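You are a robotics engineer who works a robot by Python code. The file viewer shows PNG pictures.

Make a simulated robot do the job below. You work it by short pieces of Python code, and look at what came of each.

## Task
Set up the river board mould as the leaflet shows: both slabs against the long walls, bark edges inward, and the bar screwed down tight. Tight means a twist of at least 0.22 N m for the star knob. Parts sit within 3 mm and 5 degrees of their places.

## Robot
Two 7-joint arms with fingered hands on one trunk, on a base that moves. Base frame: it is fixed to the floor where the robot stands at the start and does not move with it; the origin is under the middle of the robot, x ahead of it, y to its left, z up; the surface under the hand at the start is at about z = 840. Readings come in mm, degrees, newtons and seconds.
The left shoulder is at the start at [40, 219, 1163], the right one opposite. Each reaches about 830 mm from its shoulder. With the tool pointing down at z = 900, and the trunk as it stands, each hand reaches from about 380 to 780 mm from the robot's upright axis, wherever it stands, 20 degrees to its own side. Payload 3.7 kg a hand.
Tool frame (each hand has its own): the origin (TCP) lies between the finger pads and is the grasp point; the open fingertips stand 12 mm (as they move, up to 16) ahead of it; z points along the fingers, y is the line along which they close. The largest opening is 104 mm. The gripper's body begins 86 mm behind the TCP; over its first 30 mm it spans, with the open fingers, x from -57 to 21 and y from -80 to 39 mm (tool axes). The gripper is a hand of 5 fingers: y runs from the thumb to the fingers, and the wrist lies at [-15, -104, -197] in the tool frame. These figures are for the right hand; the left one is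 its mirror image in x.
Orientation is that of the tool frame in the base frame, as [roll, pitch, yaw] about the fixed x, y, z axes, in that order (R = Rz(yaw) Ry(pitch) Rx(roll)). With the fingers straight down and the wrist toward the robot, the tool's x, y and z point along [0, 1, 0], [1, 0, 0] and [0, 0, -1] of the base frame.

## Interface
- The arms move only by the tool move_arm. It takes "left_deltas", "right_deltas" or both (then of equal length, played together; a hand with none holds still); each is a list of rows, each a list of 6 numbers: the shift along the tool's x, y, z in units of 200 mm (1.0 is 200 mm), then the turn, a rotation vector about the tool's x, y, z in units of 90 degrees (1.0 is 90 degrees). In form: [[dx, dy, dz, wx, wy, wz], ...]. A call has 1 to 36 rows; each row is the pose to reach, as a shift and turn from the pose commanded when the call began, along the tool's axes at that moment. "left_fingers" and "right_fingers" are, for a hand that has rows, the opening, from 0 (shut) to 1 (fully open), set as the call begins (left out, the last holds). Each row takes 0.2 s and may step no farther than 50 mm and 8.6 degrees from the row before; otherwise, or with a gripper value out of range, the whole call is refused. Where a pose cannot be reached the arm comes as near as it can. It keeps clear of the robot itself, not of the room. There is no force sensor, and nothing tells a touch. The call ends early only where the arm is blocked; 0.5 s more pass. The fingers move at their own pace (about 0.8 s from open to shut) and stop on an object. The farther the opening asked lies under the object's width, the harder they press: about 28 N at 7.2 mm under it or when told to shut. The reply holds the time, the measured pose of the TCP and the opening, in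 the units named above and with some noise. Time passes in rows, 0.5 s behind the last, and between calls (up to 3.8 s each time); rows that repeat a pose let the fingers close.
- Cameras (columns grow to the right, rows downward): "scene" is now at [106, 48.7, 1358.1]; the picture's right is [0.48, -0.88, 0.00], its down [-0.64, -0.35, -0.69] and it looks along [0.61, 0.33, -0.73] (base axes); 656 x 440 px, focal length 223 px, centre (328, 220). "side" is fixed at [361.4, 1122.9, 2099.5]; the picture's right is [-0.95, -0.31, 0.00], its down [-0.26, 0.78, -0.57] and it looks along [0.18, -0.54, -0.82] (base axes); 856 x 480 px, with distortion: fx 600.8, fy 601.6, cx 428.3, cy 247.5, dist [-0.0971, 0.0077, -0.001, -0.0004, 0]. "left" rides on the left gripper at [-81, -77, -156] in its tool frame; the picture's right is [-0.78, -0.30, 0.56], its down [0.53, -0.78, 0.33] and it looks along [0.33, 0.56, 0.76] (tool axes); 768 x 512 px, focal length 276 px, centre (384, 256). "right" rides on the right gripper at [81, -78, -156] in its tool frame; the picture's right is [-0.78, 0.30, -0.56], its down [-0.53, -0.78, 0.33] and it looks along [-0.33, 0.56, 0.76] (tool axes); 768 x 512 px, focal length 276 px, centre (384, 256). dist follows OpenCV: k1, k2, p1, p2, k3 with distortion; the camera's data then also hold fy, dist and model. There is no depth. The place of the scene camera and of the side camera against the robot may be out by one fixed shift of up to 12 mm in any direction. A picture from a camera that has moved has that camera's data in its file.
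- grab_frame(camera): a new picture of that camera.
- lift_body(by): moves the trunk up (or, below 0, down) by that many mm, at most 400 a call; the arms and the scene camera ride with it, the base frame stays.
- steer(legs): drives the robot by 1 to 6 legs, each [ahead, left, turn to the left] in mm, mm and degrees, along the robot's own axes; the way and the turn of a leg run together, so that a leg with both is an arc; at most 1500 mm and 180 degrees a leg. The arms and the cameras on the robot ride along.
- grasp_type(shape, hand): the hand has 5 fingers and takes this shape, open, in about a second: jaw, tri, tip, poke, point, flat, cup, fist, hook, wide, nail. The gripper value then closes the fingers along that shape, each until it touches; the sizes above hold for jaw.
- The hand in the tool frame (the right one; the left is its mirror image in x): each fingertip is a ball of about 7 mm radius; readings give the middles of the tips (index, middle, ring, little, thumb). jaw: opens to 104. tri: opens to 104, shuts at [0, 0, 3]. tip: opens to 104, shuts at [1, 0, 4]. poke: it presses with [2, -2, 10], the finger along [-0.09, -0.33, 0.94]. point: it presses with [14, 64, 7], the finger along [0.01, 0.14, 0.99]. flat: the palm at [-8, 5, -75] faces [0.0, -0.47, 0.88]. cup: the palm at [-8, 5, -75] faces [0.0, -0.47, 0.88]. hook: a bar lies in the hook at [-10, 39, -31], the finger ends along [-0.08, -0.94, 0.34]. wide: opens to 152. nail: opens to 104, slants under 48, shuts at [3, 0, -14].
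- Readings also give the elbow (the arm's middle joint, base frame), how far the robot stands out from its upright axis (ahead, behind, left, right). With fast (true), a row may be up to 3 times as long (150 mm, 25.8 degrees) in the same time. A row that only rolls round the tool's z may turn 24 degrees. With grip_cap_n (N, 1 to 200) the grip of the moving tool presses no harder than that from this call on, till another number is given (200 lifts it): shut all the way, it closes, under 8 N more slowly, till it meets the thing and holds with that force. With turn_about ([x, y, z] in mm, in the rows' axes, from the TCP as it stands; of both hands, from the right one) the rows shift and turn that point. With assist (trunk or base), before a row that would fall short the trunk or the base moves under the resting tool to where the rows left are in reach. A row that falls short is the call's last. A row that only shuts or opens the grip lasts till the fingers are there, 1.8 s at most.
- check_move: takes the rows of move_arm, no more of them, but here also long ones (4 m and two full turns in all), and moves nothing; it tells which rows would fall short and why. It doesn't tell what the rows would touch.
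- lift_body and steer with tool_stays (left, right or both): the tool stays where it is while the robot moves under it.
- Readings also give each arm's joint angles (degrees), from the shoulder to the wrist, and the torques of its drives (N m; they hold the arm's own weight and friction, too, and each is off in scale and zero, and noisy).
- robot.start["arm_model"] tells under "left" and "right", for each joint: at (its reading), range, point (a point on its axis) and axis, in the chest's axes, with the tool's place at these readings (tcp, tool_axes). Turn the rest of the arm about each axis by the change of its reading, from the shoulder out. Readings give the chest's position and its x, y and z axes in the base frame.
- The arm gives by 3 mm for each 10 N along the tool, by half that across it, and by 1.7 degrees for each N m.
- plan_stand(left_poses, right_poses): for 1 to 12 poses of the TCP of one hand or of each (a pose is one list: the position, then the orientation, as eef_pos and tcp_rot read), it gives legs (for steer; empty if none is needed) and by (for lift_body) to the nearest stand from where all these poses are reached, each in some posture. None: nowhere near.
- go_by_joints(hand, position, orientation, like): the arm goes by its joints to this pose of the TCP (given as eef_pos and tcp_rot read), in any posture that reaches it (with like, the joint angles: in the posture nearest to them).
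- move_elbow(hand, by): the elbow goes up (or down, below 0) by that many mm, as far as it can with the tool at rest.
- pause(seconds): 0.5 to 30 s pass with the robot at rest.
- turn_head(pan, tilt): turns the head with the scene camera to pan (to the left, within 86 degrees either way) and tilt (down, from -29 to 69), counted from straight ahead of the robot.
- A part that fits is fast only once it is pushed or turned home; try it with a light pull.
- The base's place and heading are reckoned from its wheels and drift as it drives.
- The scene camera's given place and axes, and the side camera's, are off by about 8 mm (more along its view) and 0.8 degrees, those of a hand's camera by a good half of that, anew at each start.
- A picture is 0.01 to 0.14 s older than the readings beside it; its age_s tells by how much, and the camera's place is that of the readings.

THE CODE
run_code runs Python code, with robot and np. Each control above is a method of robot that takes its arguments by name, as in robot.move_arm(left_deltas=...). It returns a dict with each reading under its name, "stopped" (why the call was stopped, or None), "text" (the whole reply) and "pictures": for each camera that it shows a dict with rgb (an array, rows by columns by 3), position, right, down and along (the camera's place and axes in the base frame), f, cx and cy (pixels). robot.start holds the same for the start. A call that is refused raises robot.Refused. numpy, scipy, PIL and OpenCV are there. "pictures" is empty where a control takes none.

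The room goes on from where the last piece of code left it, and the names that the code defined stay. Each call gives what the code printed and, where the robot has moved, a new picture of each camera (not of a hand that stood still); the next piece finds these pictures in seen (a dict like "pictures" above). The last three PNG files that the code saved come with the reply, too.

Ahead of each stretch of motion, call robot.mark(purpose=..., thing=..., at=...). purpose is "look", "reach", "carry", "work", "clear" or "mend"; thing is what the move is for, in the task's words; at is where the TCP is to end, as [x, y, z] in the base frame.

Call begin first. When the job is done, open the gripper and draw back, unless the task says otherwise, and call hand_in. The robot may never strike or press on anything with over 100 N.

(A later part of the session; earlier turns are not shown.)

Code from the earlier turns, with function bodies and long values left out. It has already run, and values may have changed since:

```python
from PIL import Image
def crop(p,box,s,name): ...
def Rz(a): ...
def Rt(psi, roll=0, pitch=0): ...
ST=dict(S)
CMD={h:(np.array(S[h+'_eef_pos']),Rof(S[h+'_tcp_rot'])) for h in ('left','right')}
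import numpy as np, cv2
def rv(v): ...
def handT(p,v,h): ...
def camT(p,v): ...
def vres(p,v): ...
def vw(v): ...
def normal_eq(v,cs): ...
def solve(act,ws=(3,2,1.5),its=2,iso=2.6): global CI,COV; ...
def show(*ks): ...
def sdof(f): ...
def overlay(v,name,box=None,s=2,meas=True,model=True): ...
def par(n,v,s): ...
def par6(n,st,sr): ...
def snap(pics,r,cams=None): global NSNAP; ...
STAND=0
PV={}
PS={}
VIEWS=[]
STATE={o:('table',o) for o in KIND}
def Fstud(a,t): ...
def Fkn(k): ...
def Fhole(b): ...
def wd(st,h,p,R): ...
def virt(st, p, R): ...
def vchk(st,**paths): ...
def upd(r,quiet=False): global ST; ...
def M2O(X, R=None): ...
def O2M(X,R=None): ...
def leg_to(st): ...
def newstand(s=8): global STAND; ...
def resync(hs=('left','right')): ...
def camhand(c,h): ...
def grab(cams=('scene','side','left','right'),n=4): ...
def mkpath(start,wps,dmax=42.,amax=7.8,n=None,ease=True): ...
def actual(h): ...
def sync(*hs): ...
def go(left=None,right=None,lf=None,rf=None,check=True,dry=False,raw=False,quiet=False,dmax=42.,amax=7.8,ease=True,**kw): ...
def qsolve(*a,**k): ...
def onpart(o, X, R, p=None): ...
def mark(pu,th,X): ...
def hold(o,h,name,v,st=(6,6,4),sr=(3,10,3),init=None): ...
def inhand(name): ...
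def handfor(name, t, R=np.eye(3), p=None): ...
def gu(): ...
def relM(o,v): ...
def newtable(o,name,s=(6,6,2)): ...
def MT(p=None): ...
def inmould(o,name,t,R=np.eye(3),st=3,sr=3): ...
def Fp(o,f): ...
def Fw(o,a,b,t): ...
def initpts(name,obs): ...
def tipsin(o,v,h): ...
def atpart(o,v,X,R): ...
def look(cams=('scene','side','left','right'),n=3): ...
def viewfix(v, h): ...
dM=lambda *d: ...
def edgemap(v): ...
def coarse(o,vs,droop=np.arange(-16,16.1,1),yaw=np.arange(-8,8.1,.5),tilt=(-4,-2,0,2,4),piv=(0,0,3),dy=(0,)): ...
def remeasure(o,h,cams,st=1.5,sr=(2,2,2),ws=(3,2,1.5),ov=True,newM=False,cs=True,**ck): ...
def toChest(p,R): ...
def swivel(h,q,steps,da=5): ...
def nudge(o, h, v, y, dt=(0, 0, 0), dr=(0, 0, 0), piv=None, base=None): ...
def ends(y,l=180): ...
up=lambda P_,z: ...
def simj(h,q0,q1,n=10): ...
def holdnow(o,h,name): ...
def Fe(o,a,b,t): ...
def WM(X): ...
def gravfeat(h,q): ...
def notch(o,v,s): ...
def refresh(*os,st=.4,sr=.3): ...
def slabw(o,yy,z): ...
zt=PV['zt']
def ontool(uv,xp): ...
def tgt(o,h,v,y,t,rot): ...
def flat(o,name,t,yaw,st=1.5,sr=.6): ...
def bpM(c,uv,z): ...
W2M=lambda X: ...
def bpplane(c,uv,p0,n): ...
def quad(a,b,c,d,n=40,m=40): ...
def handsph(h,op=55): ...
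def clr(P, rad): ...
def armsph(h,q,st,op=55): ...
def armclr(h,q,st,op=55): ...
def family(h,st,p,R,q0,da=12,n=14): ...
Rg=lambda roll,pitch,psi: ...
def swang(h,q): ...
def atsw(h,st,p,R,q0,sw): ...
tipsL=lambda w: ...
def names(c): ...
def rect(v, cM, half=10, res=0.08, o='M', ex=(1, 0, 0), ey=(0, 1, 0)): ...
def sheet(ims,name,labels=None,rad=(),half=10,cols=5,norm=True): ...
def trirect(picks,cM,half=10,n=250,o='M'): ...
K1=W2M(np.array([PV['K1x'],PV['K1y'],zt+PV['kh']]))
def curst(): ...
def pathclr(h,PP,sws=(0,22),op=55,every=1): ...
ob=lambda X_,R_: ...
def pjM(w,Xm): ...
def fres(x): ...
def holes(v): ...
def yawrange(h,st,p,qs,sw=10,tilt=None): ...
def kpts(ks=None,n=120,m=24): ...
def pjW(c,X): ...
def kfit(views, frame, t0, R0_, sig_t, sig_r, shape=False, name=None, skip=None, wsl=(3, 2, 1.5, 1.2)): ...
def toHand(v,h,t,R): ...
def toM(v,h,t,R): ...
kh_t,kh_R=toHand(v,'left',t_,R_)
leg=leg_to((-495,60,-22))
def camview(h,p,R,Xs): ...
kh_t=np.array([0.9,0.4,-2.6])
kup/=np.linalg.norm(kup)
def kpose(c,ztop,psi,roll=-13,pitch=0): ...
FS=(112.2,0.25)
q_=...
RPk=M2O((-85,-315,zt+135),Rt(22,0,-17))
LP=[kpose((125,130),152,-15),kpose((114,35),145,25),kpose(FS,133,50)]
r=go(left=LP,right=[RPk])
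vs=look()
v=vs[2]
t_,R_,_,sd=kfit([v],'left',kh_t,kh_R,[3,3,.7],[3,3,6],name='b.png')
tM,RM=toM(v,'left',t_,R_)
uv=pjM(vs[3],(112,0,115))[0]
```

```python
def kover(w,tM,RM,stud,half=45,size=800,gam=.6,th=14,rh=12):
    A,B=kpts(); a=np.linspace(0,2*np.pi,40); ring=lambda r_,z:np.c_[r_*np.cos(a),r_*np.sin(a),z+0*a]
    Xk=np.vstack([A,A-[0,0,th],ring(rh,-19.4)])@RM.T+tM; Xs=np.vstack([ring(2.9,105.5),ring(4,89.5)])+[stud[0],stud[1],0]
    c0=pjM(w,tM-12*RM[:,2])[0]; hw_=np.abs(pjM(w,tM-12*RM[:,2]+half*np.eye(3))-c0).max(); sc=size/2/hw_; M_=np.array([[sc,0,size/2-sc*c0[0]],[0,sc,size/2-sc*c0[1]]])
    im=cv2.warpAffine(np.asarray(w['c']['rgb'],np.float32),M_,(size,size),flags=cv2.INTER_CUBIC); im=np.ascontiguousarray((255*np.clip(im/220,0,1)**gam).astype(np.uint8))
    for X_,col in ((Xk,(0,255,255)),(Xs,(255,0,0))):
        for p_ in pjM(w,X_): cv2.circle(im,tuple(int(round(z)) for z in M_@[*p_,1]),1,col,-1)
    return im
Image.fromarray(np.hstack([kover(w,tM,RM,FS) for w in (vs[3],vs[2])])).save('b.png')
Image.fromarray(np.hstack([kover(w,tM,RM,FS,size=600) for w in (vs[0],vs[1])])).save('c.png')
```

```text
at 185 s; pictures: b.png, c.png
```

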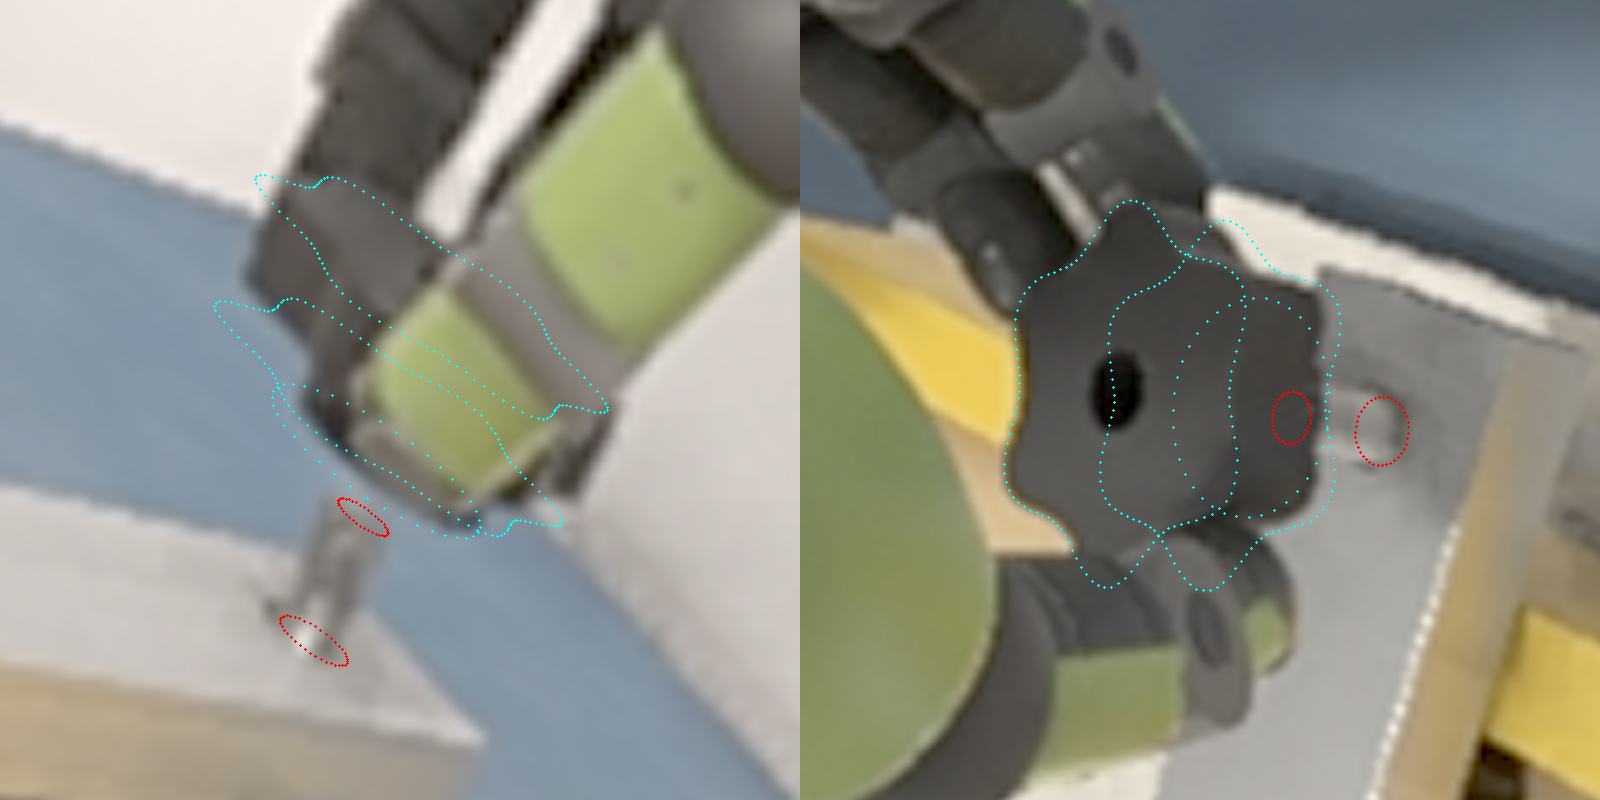

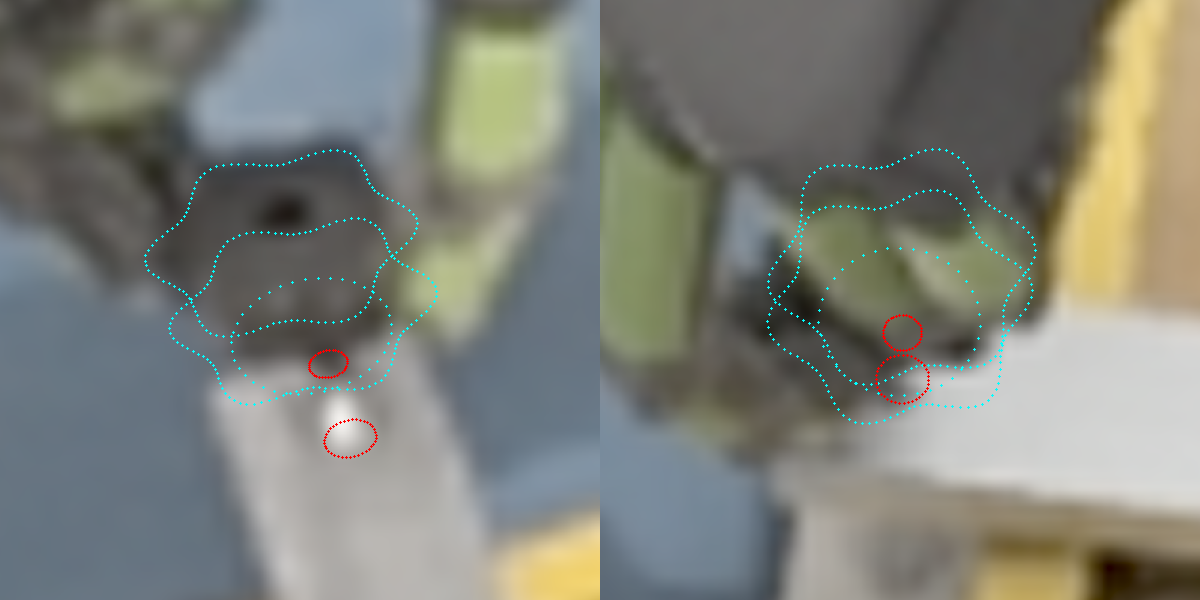

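```python
newtable('M','M_k1',(1.5,1.5,.3)); refresh('A','B','E1','E2',st=.5,sr=.5); flat('W','Wm7_',(-80,0.8,PV['bh']+.3),0); flat('O','Om7_',(80.7,-0.3,PV['bh']+.3),180); inmould('BAR','BARm4_',(0.2,0.5,56),Rz(-90),st=.7,sr=.4)
v8=VIEWS[-8:]
for w in v8: w['state']=dict(STATE)
for sn in {w['snap'] for w in v8}:
    for h in('left','right'):
        for i in range(6): PS['n%d%s%d'%(sn,h,i)]=[1.0,.2][i//3]
solve(v8); print([round(PV['M_k1'+k],2) for k in 'xya'],[round(PV['M_w5'+k],2) for k in 'xya'])
for o in('BAR','W','O','A','B'): relM(o,v)
print({h:[round(PV['n%d%s%d'%(v['snap'],h,i)],2) for i in range(6)] for h in('left','right')})
t_,R_,_,sd=kfit([v],'left',kh_t,kh_R,[3,3,.7],[3,3,6]); tM,RM=toM(v,'left',t_,R_); print('in M',tM)
Image.fromarray(np.hstack([kover(w,tM,RM,FS,th=12) for w in (vs[3],vs[2])])).save('b.png'); overlay(v,'c.png',(280,240,768,512),2.8,meas=False)
byid={w['id']:w for w in VIEWS}; ids=[269,270,271,276,267,260]
sheet([rect(byid[j],(112.2,0.25,105.5)) for j in ids],'d.png',ids,rad=(2.9,),cols=6)
```

```text
view 269 scene 730 med|r| 0.08 {'A': '97:0.05', 'B': '84:0.06', 'BAR': '68:0.09', 'E1': '41:0.10', 'E2': '31:0.06', 'M': '238:0.12', 'O': '127:0.08', 'W': '44:0.07'}
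  view 270 side 748 med|r| 0.10 {'A': '73:0.10', 'B': '117:0.09', 'BAR': '124:0.11', 'E1': '2:0.62', 'E2': '64:0.06', 'M': '199:0.08', 'O': '103:0.11', 'W': '66:0.21'}
  view 271 left 852 med|r| 0.15 {'B': '207:0.15', 'BAR': '101:0.06', 'E1': '131:0.13', 'M': '160:0.12', 'O': '208:0.29', 'W': '45:0.75'}
  view 272 right 1456 med|r| 0.10 {'A': '181:0.09', 'B': '115:0.05', 'BAR': '346:0.09', 'E2': '124:0.14', 'M': '407:0.16', 'O': '190:0.10', 'W': '93:0.23'}
  view 273 scene 781 med|r| 0.08 {'A': '109:0.05', 'B': '85:0.05', 'BAR': '73:0.06', 'E1': '41:0.08', 'E2': '34:0.07', 'M': '269:0.13', 'O': '126:0.07', 'W': '44:0.08'}
  view 274 side 505 med|r| 0.10 {'A': '21:0.07', 'B': '78:0.10', 'BAR': '63:0.10', 'E1': '64:0.09', 'M': '155:0.10', 'O': '76:0.09', 'W': '48:0.26'}
  view 275 left 806 med|r| 0.19 {'A': '91:0.05', 'B': '204:0.19', 'BAR': '258:0.21', 'E2': '7:0.09', 'M': '28:0.07', 'O': '74:0.23', 'W': '144:0.52'}
  view 276 right 1593 med|r| 0.11 {'A': '205:0.11', 'B': '184:0.05', 'BAR': '236:0.09', 'E2': '137:0.09', 'M': '586:0.20', 'O': '182:0.10', 'W': '63:0.17'}
[np.float64(429.32), np.float64(573.2), np.float64(10.04)] [np.float64(429.39), np.float64(573.22), np.float64(10.04)]
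BAR in mould: [0.18, 0.98, 55.91, 0.2, -0.0, -0.01] sd [0.12, 0.15, 0.17, 0.18, 0.07, 0.05]
W in mould: [-79.75, 1.19, 21.15, 0.07, -0.7, 0.08] sd [0.11, 0.19, 0.15, 0.06, 0.14, 0.05]
O in mould: [80.74, -0.75, 21.94, 0.03, 0.0, -0.02] sd [0.09, 0.13, 0.14, 0.05, 0.1, 0.04]
A in mould: [-88.47, 0.41, 13.91, -0.01, 0.01, 0.02] sd [0.28, 0.17, 0.18, 0.06, 0.31, 0.05]
B in mould: [89.32, 0.47, 14.18, 0.1, -0.82, 0.06] sd [0.31, 0.12, 0.16, 0.05, 0.32, 0.04]
{'left': [np.float64(-0.66), np.float64(0.44), np.float64(-0.44), np.float64(-0.25), np.float64(0.24), np.float64(0.14)], 'right': [np.float64(-0.35), np.float64(-0.26), np.float64(0.16), np.float64(-0.03), np.float64(0.01), np.float64(-0.08)]}
in M [112.37   1.96 130.43]
at 185 s; pictures: b.png, c.png, d.png
```

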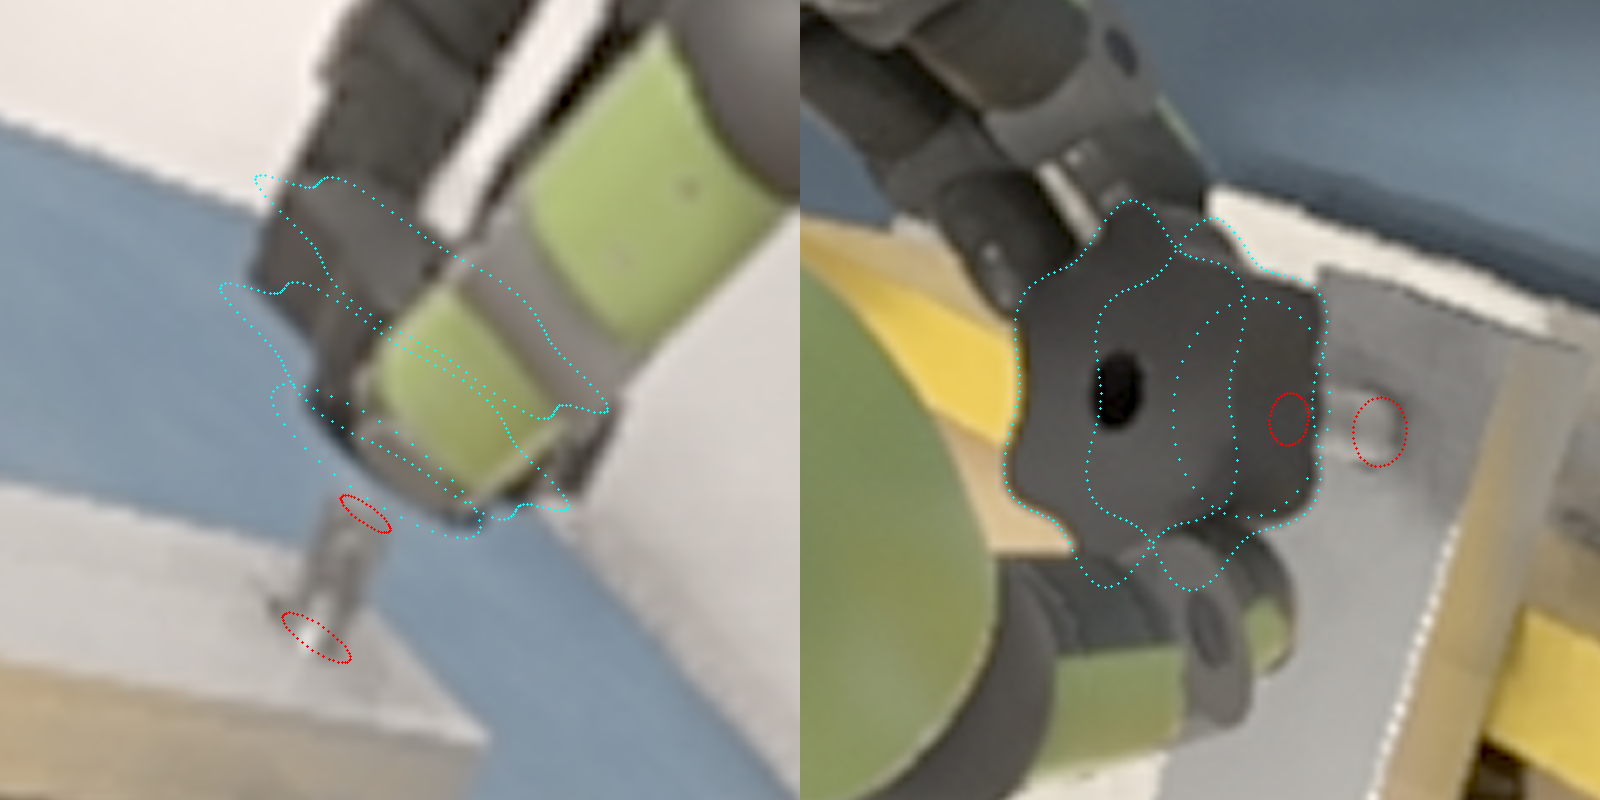

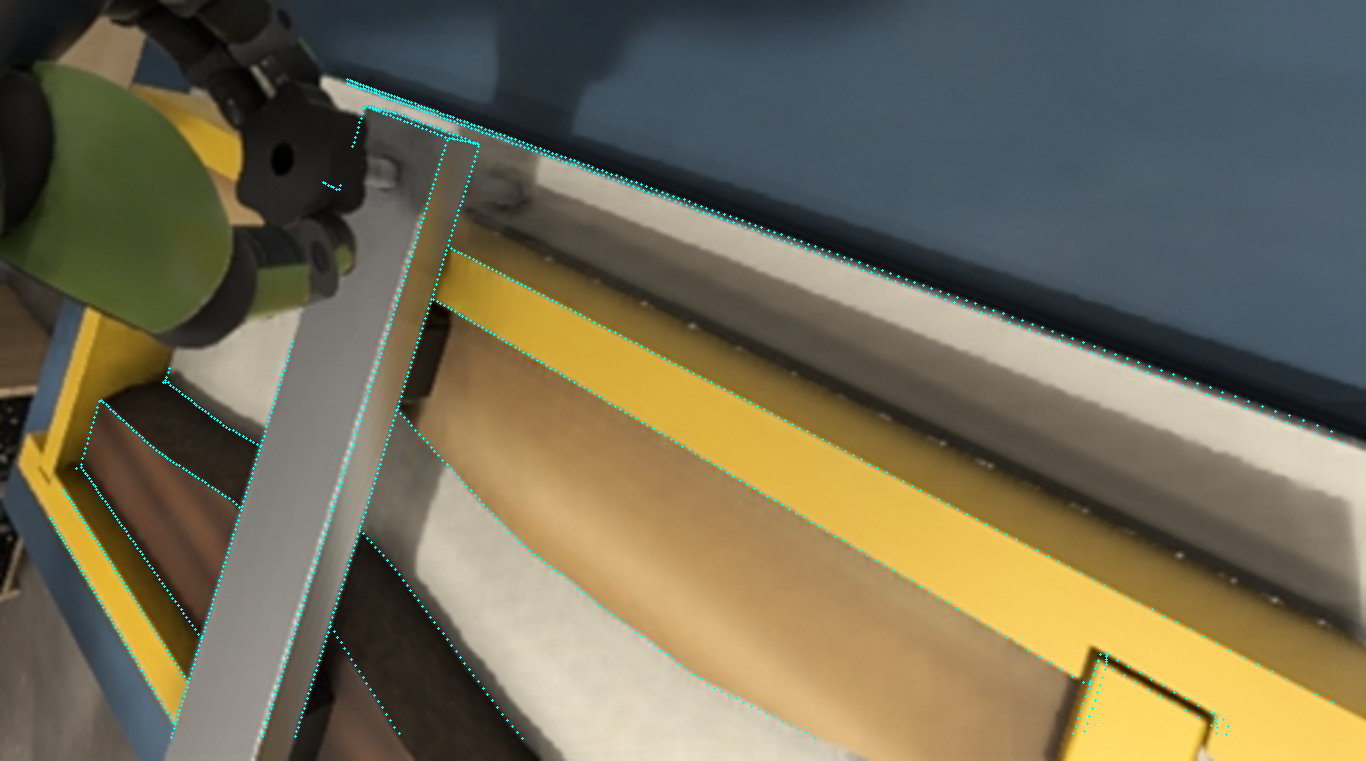

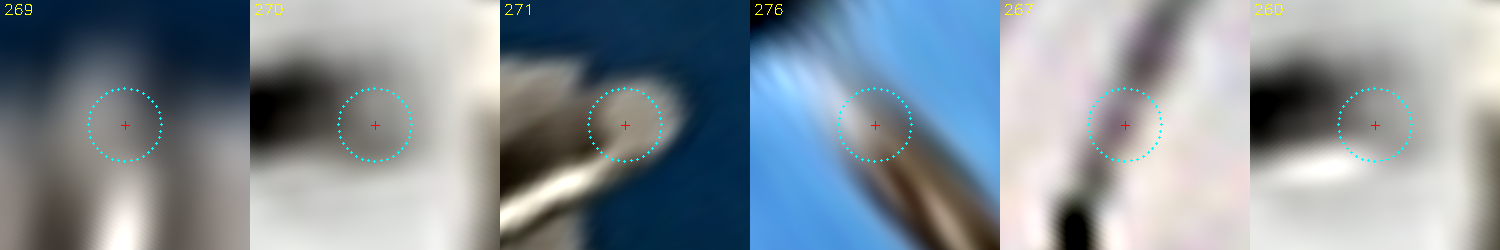

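```python
FS=(112.8,0.6); t_,R_,_,sd=kfit([v],'left',np.array([0,-0.3,-3.6]),kh_R,[3,3,.05],[3,3,6]); kh_t=t_; print(kh_t,toM(v,'left',t_,R_)[0])
X,Q=CMD['left']
P=[(X+dM(-0.2,0.4,-4),Q),(X+dM(-0.3,0.5,-7.5),Q),(X+dM(-0.3,0.5,-9.8),Q)]
mark('carry','star knob',P[-1][0])
r=go(left=P,raw=True); print(r['left_fingertips'])
def kcheck(stud,zsig=.3,cams=('scene','side','left','right'),ov=True):
    global vs,v,tM,RM,kt,kR
    vs=look(cams); solve(vs,ws=(2,1.5)); v=[w for w in vs if w['cam']=='left'][0]
    kt,kR,_,sd=kfit([v],'left',kh_t,kh_R,[3,3,zsig],[3,3,8]); tM,RM=toM(v,'left',kt,kR); print('knob in hand',kt,kR[:,2],'in M',tM,RM[:,2],'bottom',tM-19.4*RM[:,2],'yaw %.1f'%np.degrees(np.arctan2(RM[1,0],RM[0,0])))
    if ov: Image.fromarray(np.hstack([kover(w,tM,RM,stud,th=12,rh=10.5,size=700) for w in vs if w['cam'] in('right','left')])).save('b.png')
kcheck(FS)
```

```text
[-0.04 -0.33 -3.59] [112.73   0.22 132.1 ]
t 186.4 stopped None
left 3 rows; at M [112.73   0.38 962.61] off cmd (M axes) [0.29, 0.05, 0.21] [0.22, 0.04, -0.2] open 29.3 q [89.6, 7.6, -106.8, 51.7, 71.2, -102.9, 110.5] tau [17.08, -1.1, 2.63, -0.95, -0.74, 0.04, 0.0]
[[-9.2, 21.4, 4.2], [8.2, 21.2, 4.1], [25.1, -4.4, -65.7], [36.8, -4.6, -70.1], [-0.2, -22.9, 3.2]]
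  view 277 scene 778 med|r| 0.08 {'A': '109:0.05', 'B': '85:0.07', 'BAR': '69:0.07', 'E1': '41:0.10', 'E2': '34:0.05', 'M': '273:0.14', 'O': '123:0.06', 'W': '44:0.09'}
  view 278 side 508 med|r| 0.11 {'A': '21:0.07', 'B': '77:0.10', 'BAR': '60:0.10', 'E1': '63:0.10', 'M': '165:0.11', 'O': '72:0.10', 'W': '50:0.23'}
  view 279 left 812 med|r| 0.16 {'A': '97:0.06', 'B': '209:0.14', 'BAR': '263:0.17', 'E2': '6:0.05', 'M': '28:0.13', 'O': '65:0.26', 'W': '144:0.50'}
  view 280 right 1581 med|r| 0.09 {'A': '204:0.10', 'B': '187:0.06', 'BAR': '233:0.08', 'E2': '136:0.09', 'M': '587:0.18', 'O': '171:0.10', 'W': '63:0.19'}
knob in hand [ 0.1  -0.06 -3.32] [ 0.23  0.   -0.97] in M [113.24   0.15 124.3 ] [-0.    0.01  1.  ] bottom [113.31   0.04 104.9 ] yaw 138.4
at 186 s; pictures: scene, left, side, b.png
```

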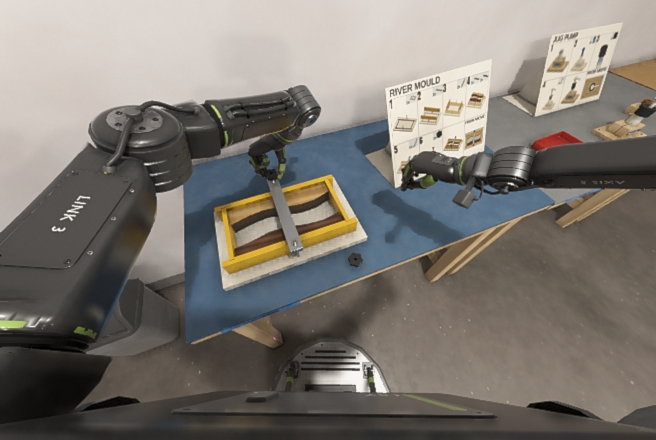

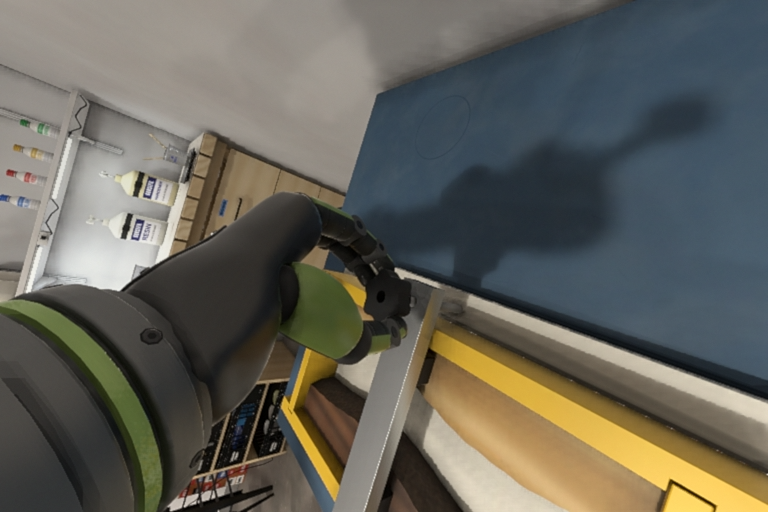

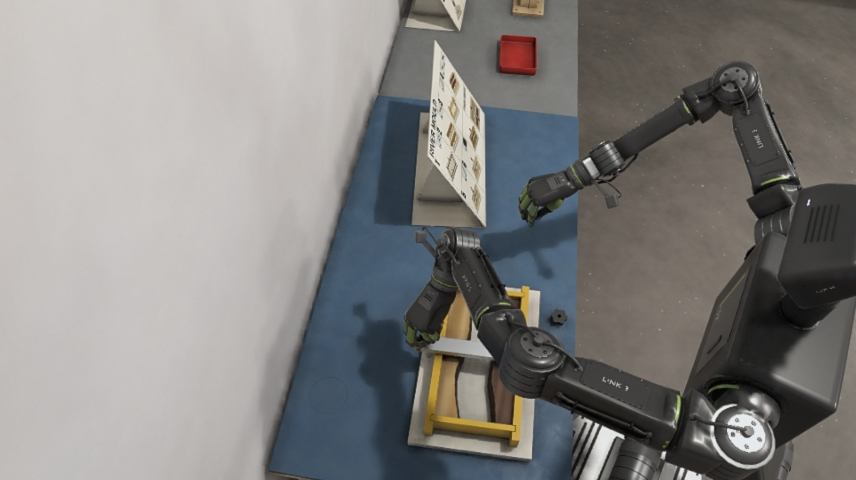

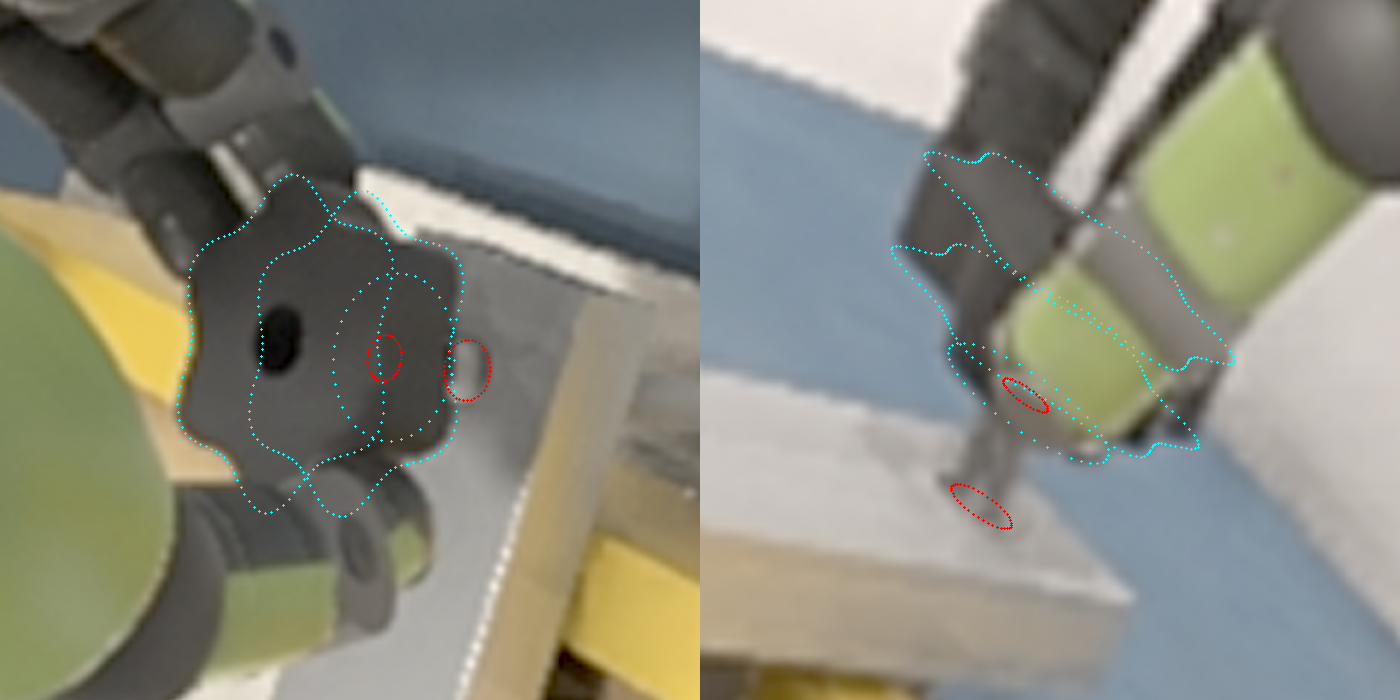

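```python
def turn(base,ang,dz=0,dxy=(0,0),c=None):
    X,Q=base; c=X+Q@kh_t if c is None else c; D=Rz(ang); return c+D@(X-c)+dM(dxy[0],dxy[1],dz),D@Q
base=CMD['left']
P=[turn(base,0,-1.5,(-0.3,0.3))]+[turn(base,-7.5*k,-1.5-min(k,3)*0.5,(-0.3,0.3)) for k in range(1,9)]
mark('work','star knob',P[-1][0])
r=go(left=P,raw=True); print(r['left_fingertips'])
kcheck(FS,zsig=1)
```

```text
t 188.5 stopped None
left 9 rows; at M [112.19   1.77 958.1 ] off cmd (M axes) [-0.87, 1.13, -1.29] [0.29, -0.14, -0.13] open 29.3 q [95.5, 27.2, -112.6, 88.5, 54.5, -73.5, 80.1] tau [16.44, 0.07, 4.48, -0.96, -0.97, 0.03, -0.02]
[[-9.2, 21.4, 4.2], [8.2, 21.2, 4.1], [25.1, -4.4, -65.7], [36.8, -4.6, -70.1], [-1.5, -22.9, 2.9]]
  view 281 scene 774 med|r| 0.09 {'A': '109:0.08', 'B': '83:0.09', 'BAR': '73:0.10', 'E1': '42:0.11', 'E2': '35:0.06', 'M': '270:0.14', 'O': '118:0.06', 'W': '44:0.08'}
  view 282 side 341 med|r| 0.10 {'A': '9:0.13', 'B': '82:0.13', 'BAR': '39:0.11', 'E1': '32:0.07', 'M': '136:0.08', 'O': '43:0.15'}
  view 283 left 1349 med|r| 0.14 {'B': '396:0.17', 'BAR': '230:0.09', 'E1': '45:0.11', 'E2': '65:0.08', 'M': '196:0.04', 'O': '392:0.22', 'W': '25:0.46'}
  view 284 right 1566 med|r| 0.09 {'A': '203:0.11', 'B': '182:0.08', 'BAR': '234:0.08', 'E2': '138:0.08', 'M': '585:0.16', 'O': '161:0.10', 'W': '63:0.18'}
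knob in hand [ 1.    1.06 -1.51] [ 0.25  0.   -0.97] in M [114.14   1.76 119.16] [0.01 0.02 1.  ] bottom [114.02   1.4   99.76] yaw 79.5
at 188 s; pictures: scene, left, side, b.png
```

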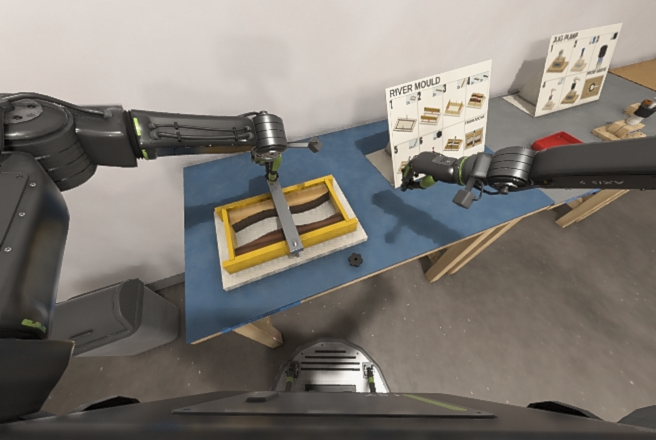

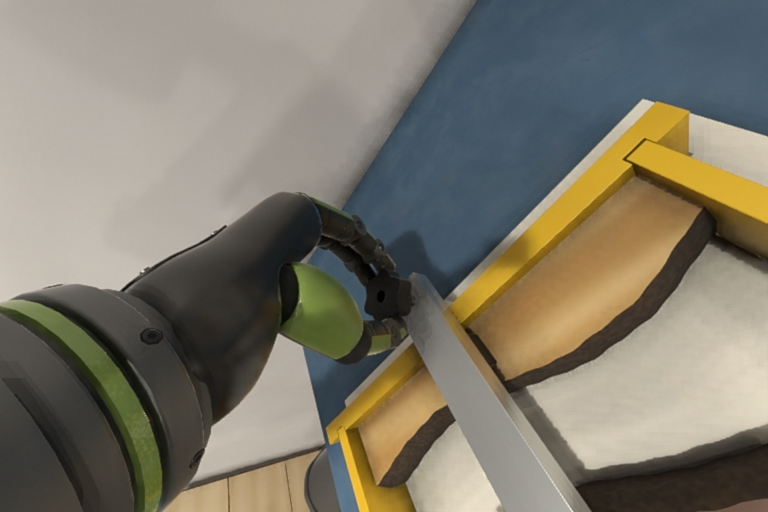

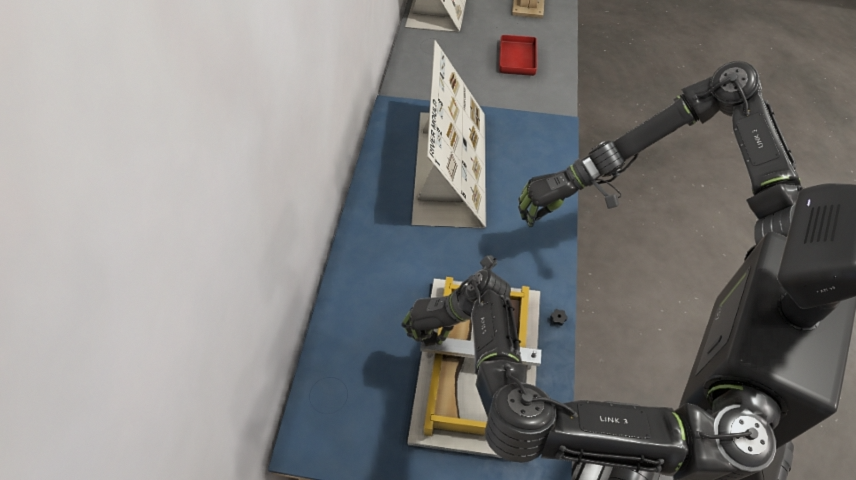

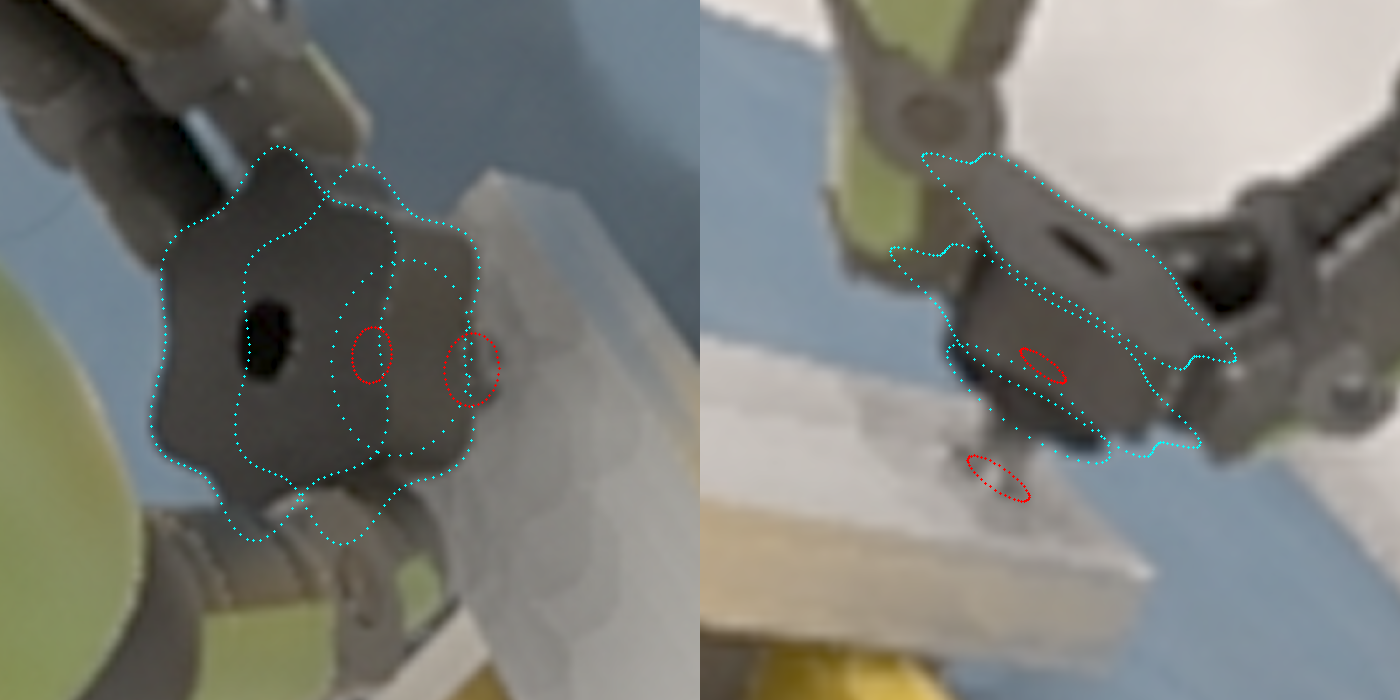

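```python
def kon(stud,z0,yaw0,w=None,name=None,zs=3):
    w=w or v; t_,R_,_,sd=kfit([w],'M',np.array([stud[0],stud[1],z0]),Rz(yaw0),[.1,.1,zs],[.3,.3,10],name=name,wsl=(4,3,2,1.5,1.2)); return t_,np.degrees(np.arctan2(R_[1,0],R_[0,0]))
print(kon(FS,120,79.5))
base=CMD['left']
P=[turn(base,-7.5*k,-min(k,8)*0.4) for k in range(1,17)]
mark('work','star knob',P[-1][0])
r=go(left=P,raw=True); print(r['left_fingertips'])
kcheck(FS,zsig=1); print(kon(FS,tM[2],np.degrees(np.arctan2(RM[1,0],RM[0,0]))))
```

```text
(array([112.85,   0.62, 120.71]), np.float64(79.38127312758337))
t 192.0 stopped None
left 16 rows; at M [113.75  -0.05 956.6 ] off cmd (M axes) [0.55, 1.03, 0.41] [-0.27, 0.14, -0.13] open 29.3 q [82.0, 32.8, -91.1, 55.4, 126.4, -70.1, -99.6] tau [16.77, 0.38, 4.31, -0.17, 0.64, 0.36, -0.03]
[[-9.2, 21.4, 4.2], [8.5, 22.7, 3.3], [25.1, -4.4, -65.7], [36.8, -4.6, -70.1], [0.7, -23.1, 3.8]]
  view 285 scene 763 med|r| 0.09 {'A': '109:0.04', 'B': '85:0.08', 'BAR': '70:0.07', 'E1': '35:0.06', 'E2': '34:0.10', 'M': '271:0.15', 'O': '115:0.06', 'W': '44:0.09'}
  view 286 side 473 med|r| 0.09 {'A': '52:0.12', 'B': '44:0.12', 'BAR': '83:0.11', 'E2': '65:0.06', 'M': '156:0.08', 'O': '30:0.12', 'W': '43:0.15'}
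  view 287 left 1579 med|r| 0.14 {'A': '226:0.07', 'B': '232:0.11', 'BAR': '366:0.08', 'E1': '44:0.17', 'E2': '97:0.07', 'M': '140:0.21', 'O': '150:0.37', 'W': '324:0.79'}
  view 288 right 1558 med|r| 0.10 {'A': '204:0.09', 'B': '179:0.07', 'BAR': '229:0.09', 'E2': '137:0.08', 'M': '585:0.15', 'O': '161:0.10', 'W': '63:0.15'}
knob in hand [ 1.02  1.12 -1.59] [ 0.27 -0.   -0.96] in M [113.1   -1.93 116.72] [ 0.04 -0.03  1.  ] bottom [112.38  -1.44  97.34] yaw -41.1
(array([112.65,   0.5 , 118.99]), np.float64(-41.98763046011146))
at 192 s; pictures: scene, left, side, b.png
```

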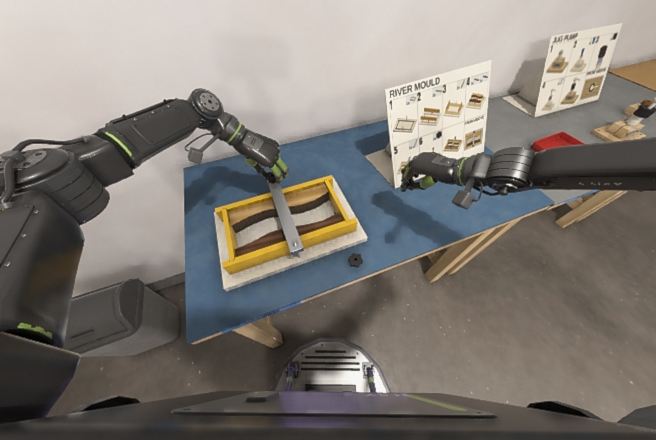

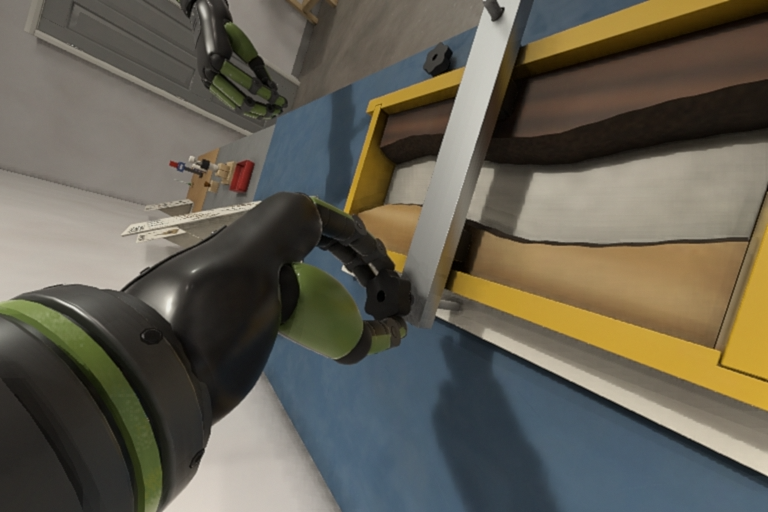

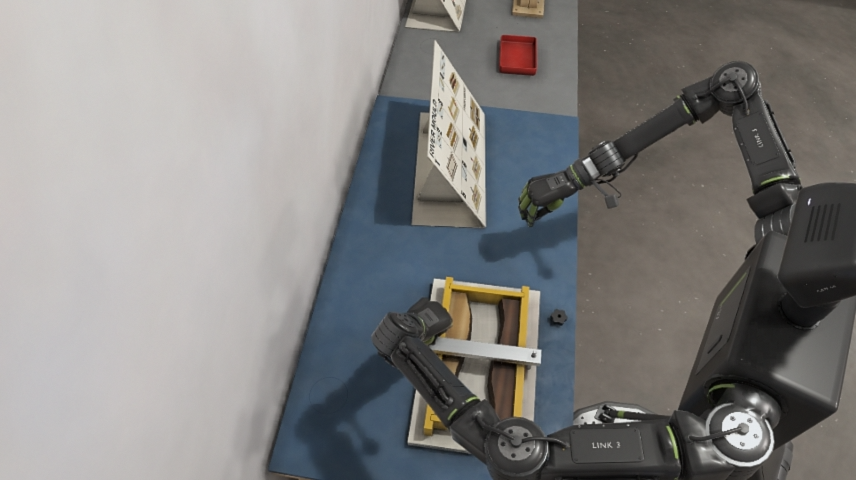

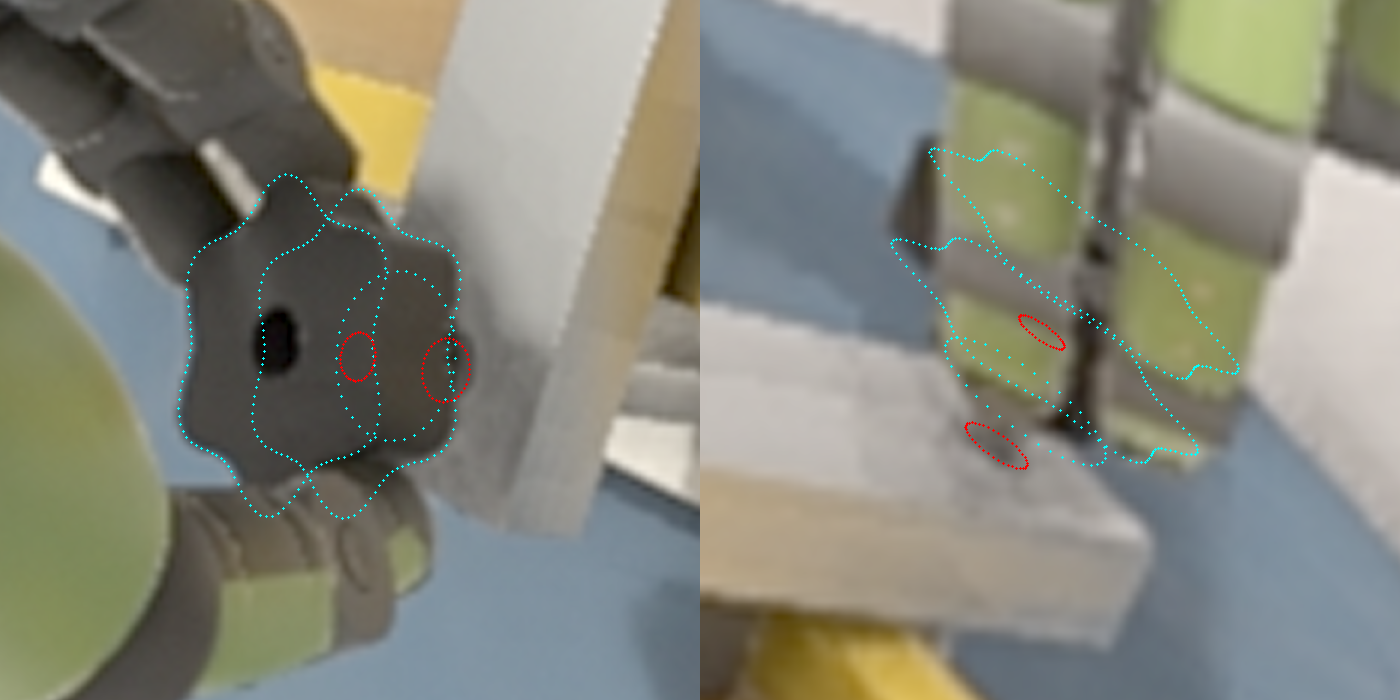

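```python
def rollrows(P0,a0,a1,step):
    n=int(np.ceil(abs(a1-a0)/step+0.8)); w=np.ones(n); w[0]=.6; w[-1]=.6 if n>2 else 1; a=np.cumsum(w)/w.sum()*(a1-a0)
    return [(P0[0],P0[1]@rv((0,0,-x))) for x in a]     # psi changes by a (tool z points down)
ztop=119.0
U=lambda stud,z,psi,roll=0:M2O((stud[0],stud[1],zt+z),Rg(roll,0,psi))
P=[CMD['left'],U(FS,ztop-3.2,-125,-6.5),U(FS,ztop-3,-120,0)]
P+=rollrows(P[-1],-120,48,20)
print(go(left=P,raw=True,dry=True) and '')
mark('work','star knob',P[-1][0])
r=go(left=P,lf=0.56,raw=True); print(r['left_fingertips'])
vs=look(); solve(vs,ws=(2,1.5)); v=vs[2]; Rh,th=handT(PV,v,'left'); print('TCP in M',W2M(th))
kk=kon(FS,119,-42,name='c.png'); print(kk); Image.fromarray(np.hstack([kover(w,kk[0],Rz(kk[1]),FS,th=12,rh=10.5,size=700) for w in vs[2:]])).save('b.png')
```

```text
13 rows: every row is in reach

t 196.1 stopped None
left 13 rows; at M [114.56   0.11 957.56] off cmd (M axes) [1.76, -0.49, -0.37] [-0.11, -0.2, 0.3] open 58.2 q [93.0, 16.4, -110.9, 71.5, 69.0, -93.6, 127.3] tau [17.07, -0.76, 3.27, -0.98, -0.82, -0.11, 0.0]
[[-9.3, 35.4, 3.5], [9.6, 36.1, 3.5], [24.8, -6.6, -54.9], [35.9, -9.1, -62.0], [0.2, -37.1, 3.1]]
  view 289 scene 761 med|r| 0.09 {'A': '109:0.07', 'B': '85:0.08', 'BAR': '73:0.07', 'E1': '35:0.08', 'E2': '34:0.07', 'M': '272:0.17', 'O': '109:0.06', 'W': '44:0.08'}
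  view 290 side 411 med|r| 0.10 {'A': '12:0.07', 'B': '76:0.07', 'BAR': '38:0.10', 'E1': '60:0.08', 'M': '187:0.10', 'O': '37:0.12', 'W': '1:0.07'}
  view 291 left 529 med|r| 0.37 {'A': '34:0.07', 'B': '51:1.11', 'BAR': '200:0.24', 'E2': '7:0.08', 'M': '86:0.61', 'O': '62:0.48', 'W': '89:1.02'}
  view 292 right 1545 med|r| 0.10 {'A': '202:0.11', 'B': '182:0.07', 'BAR': '218:0.08', 'E2': '136:0.07', 'M': '583:0.17', 'O': '161:0.10', 'W': '63:0.17'}
TCP in M [113.85   0.31 116.1 ]
(array([113.28,   1.23, 113.84]), np.float64(-39.498352233281075))
at 196 s; pictures: scene, left, side, c.png, b.png
```

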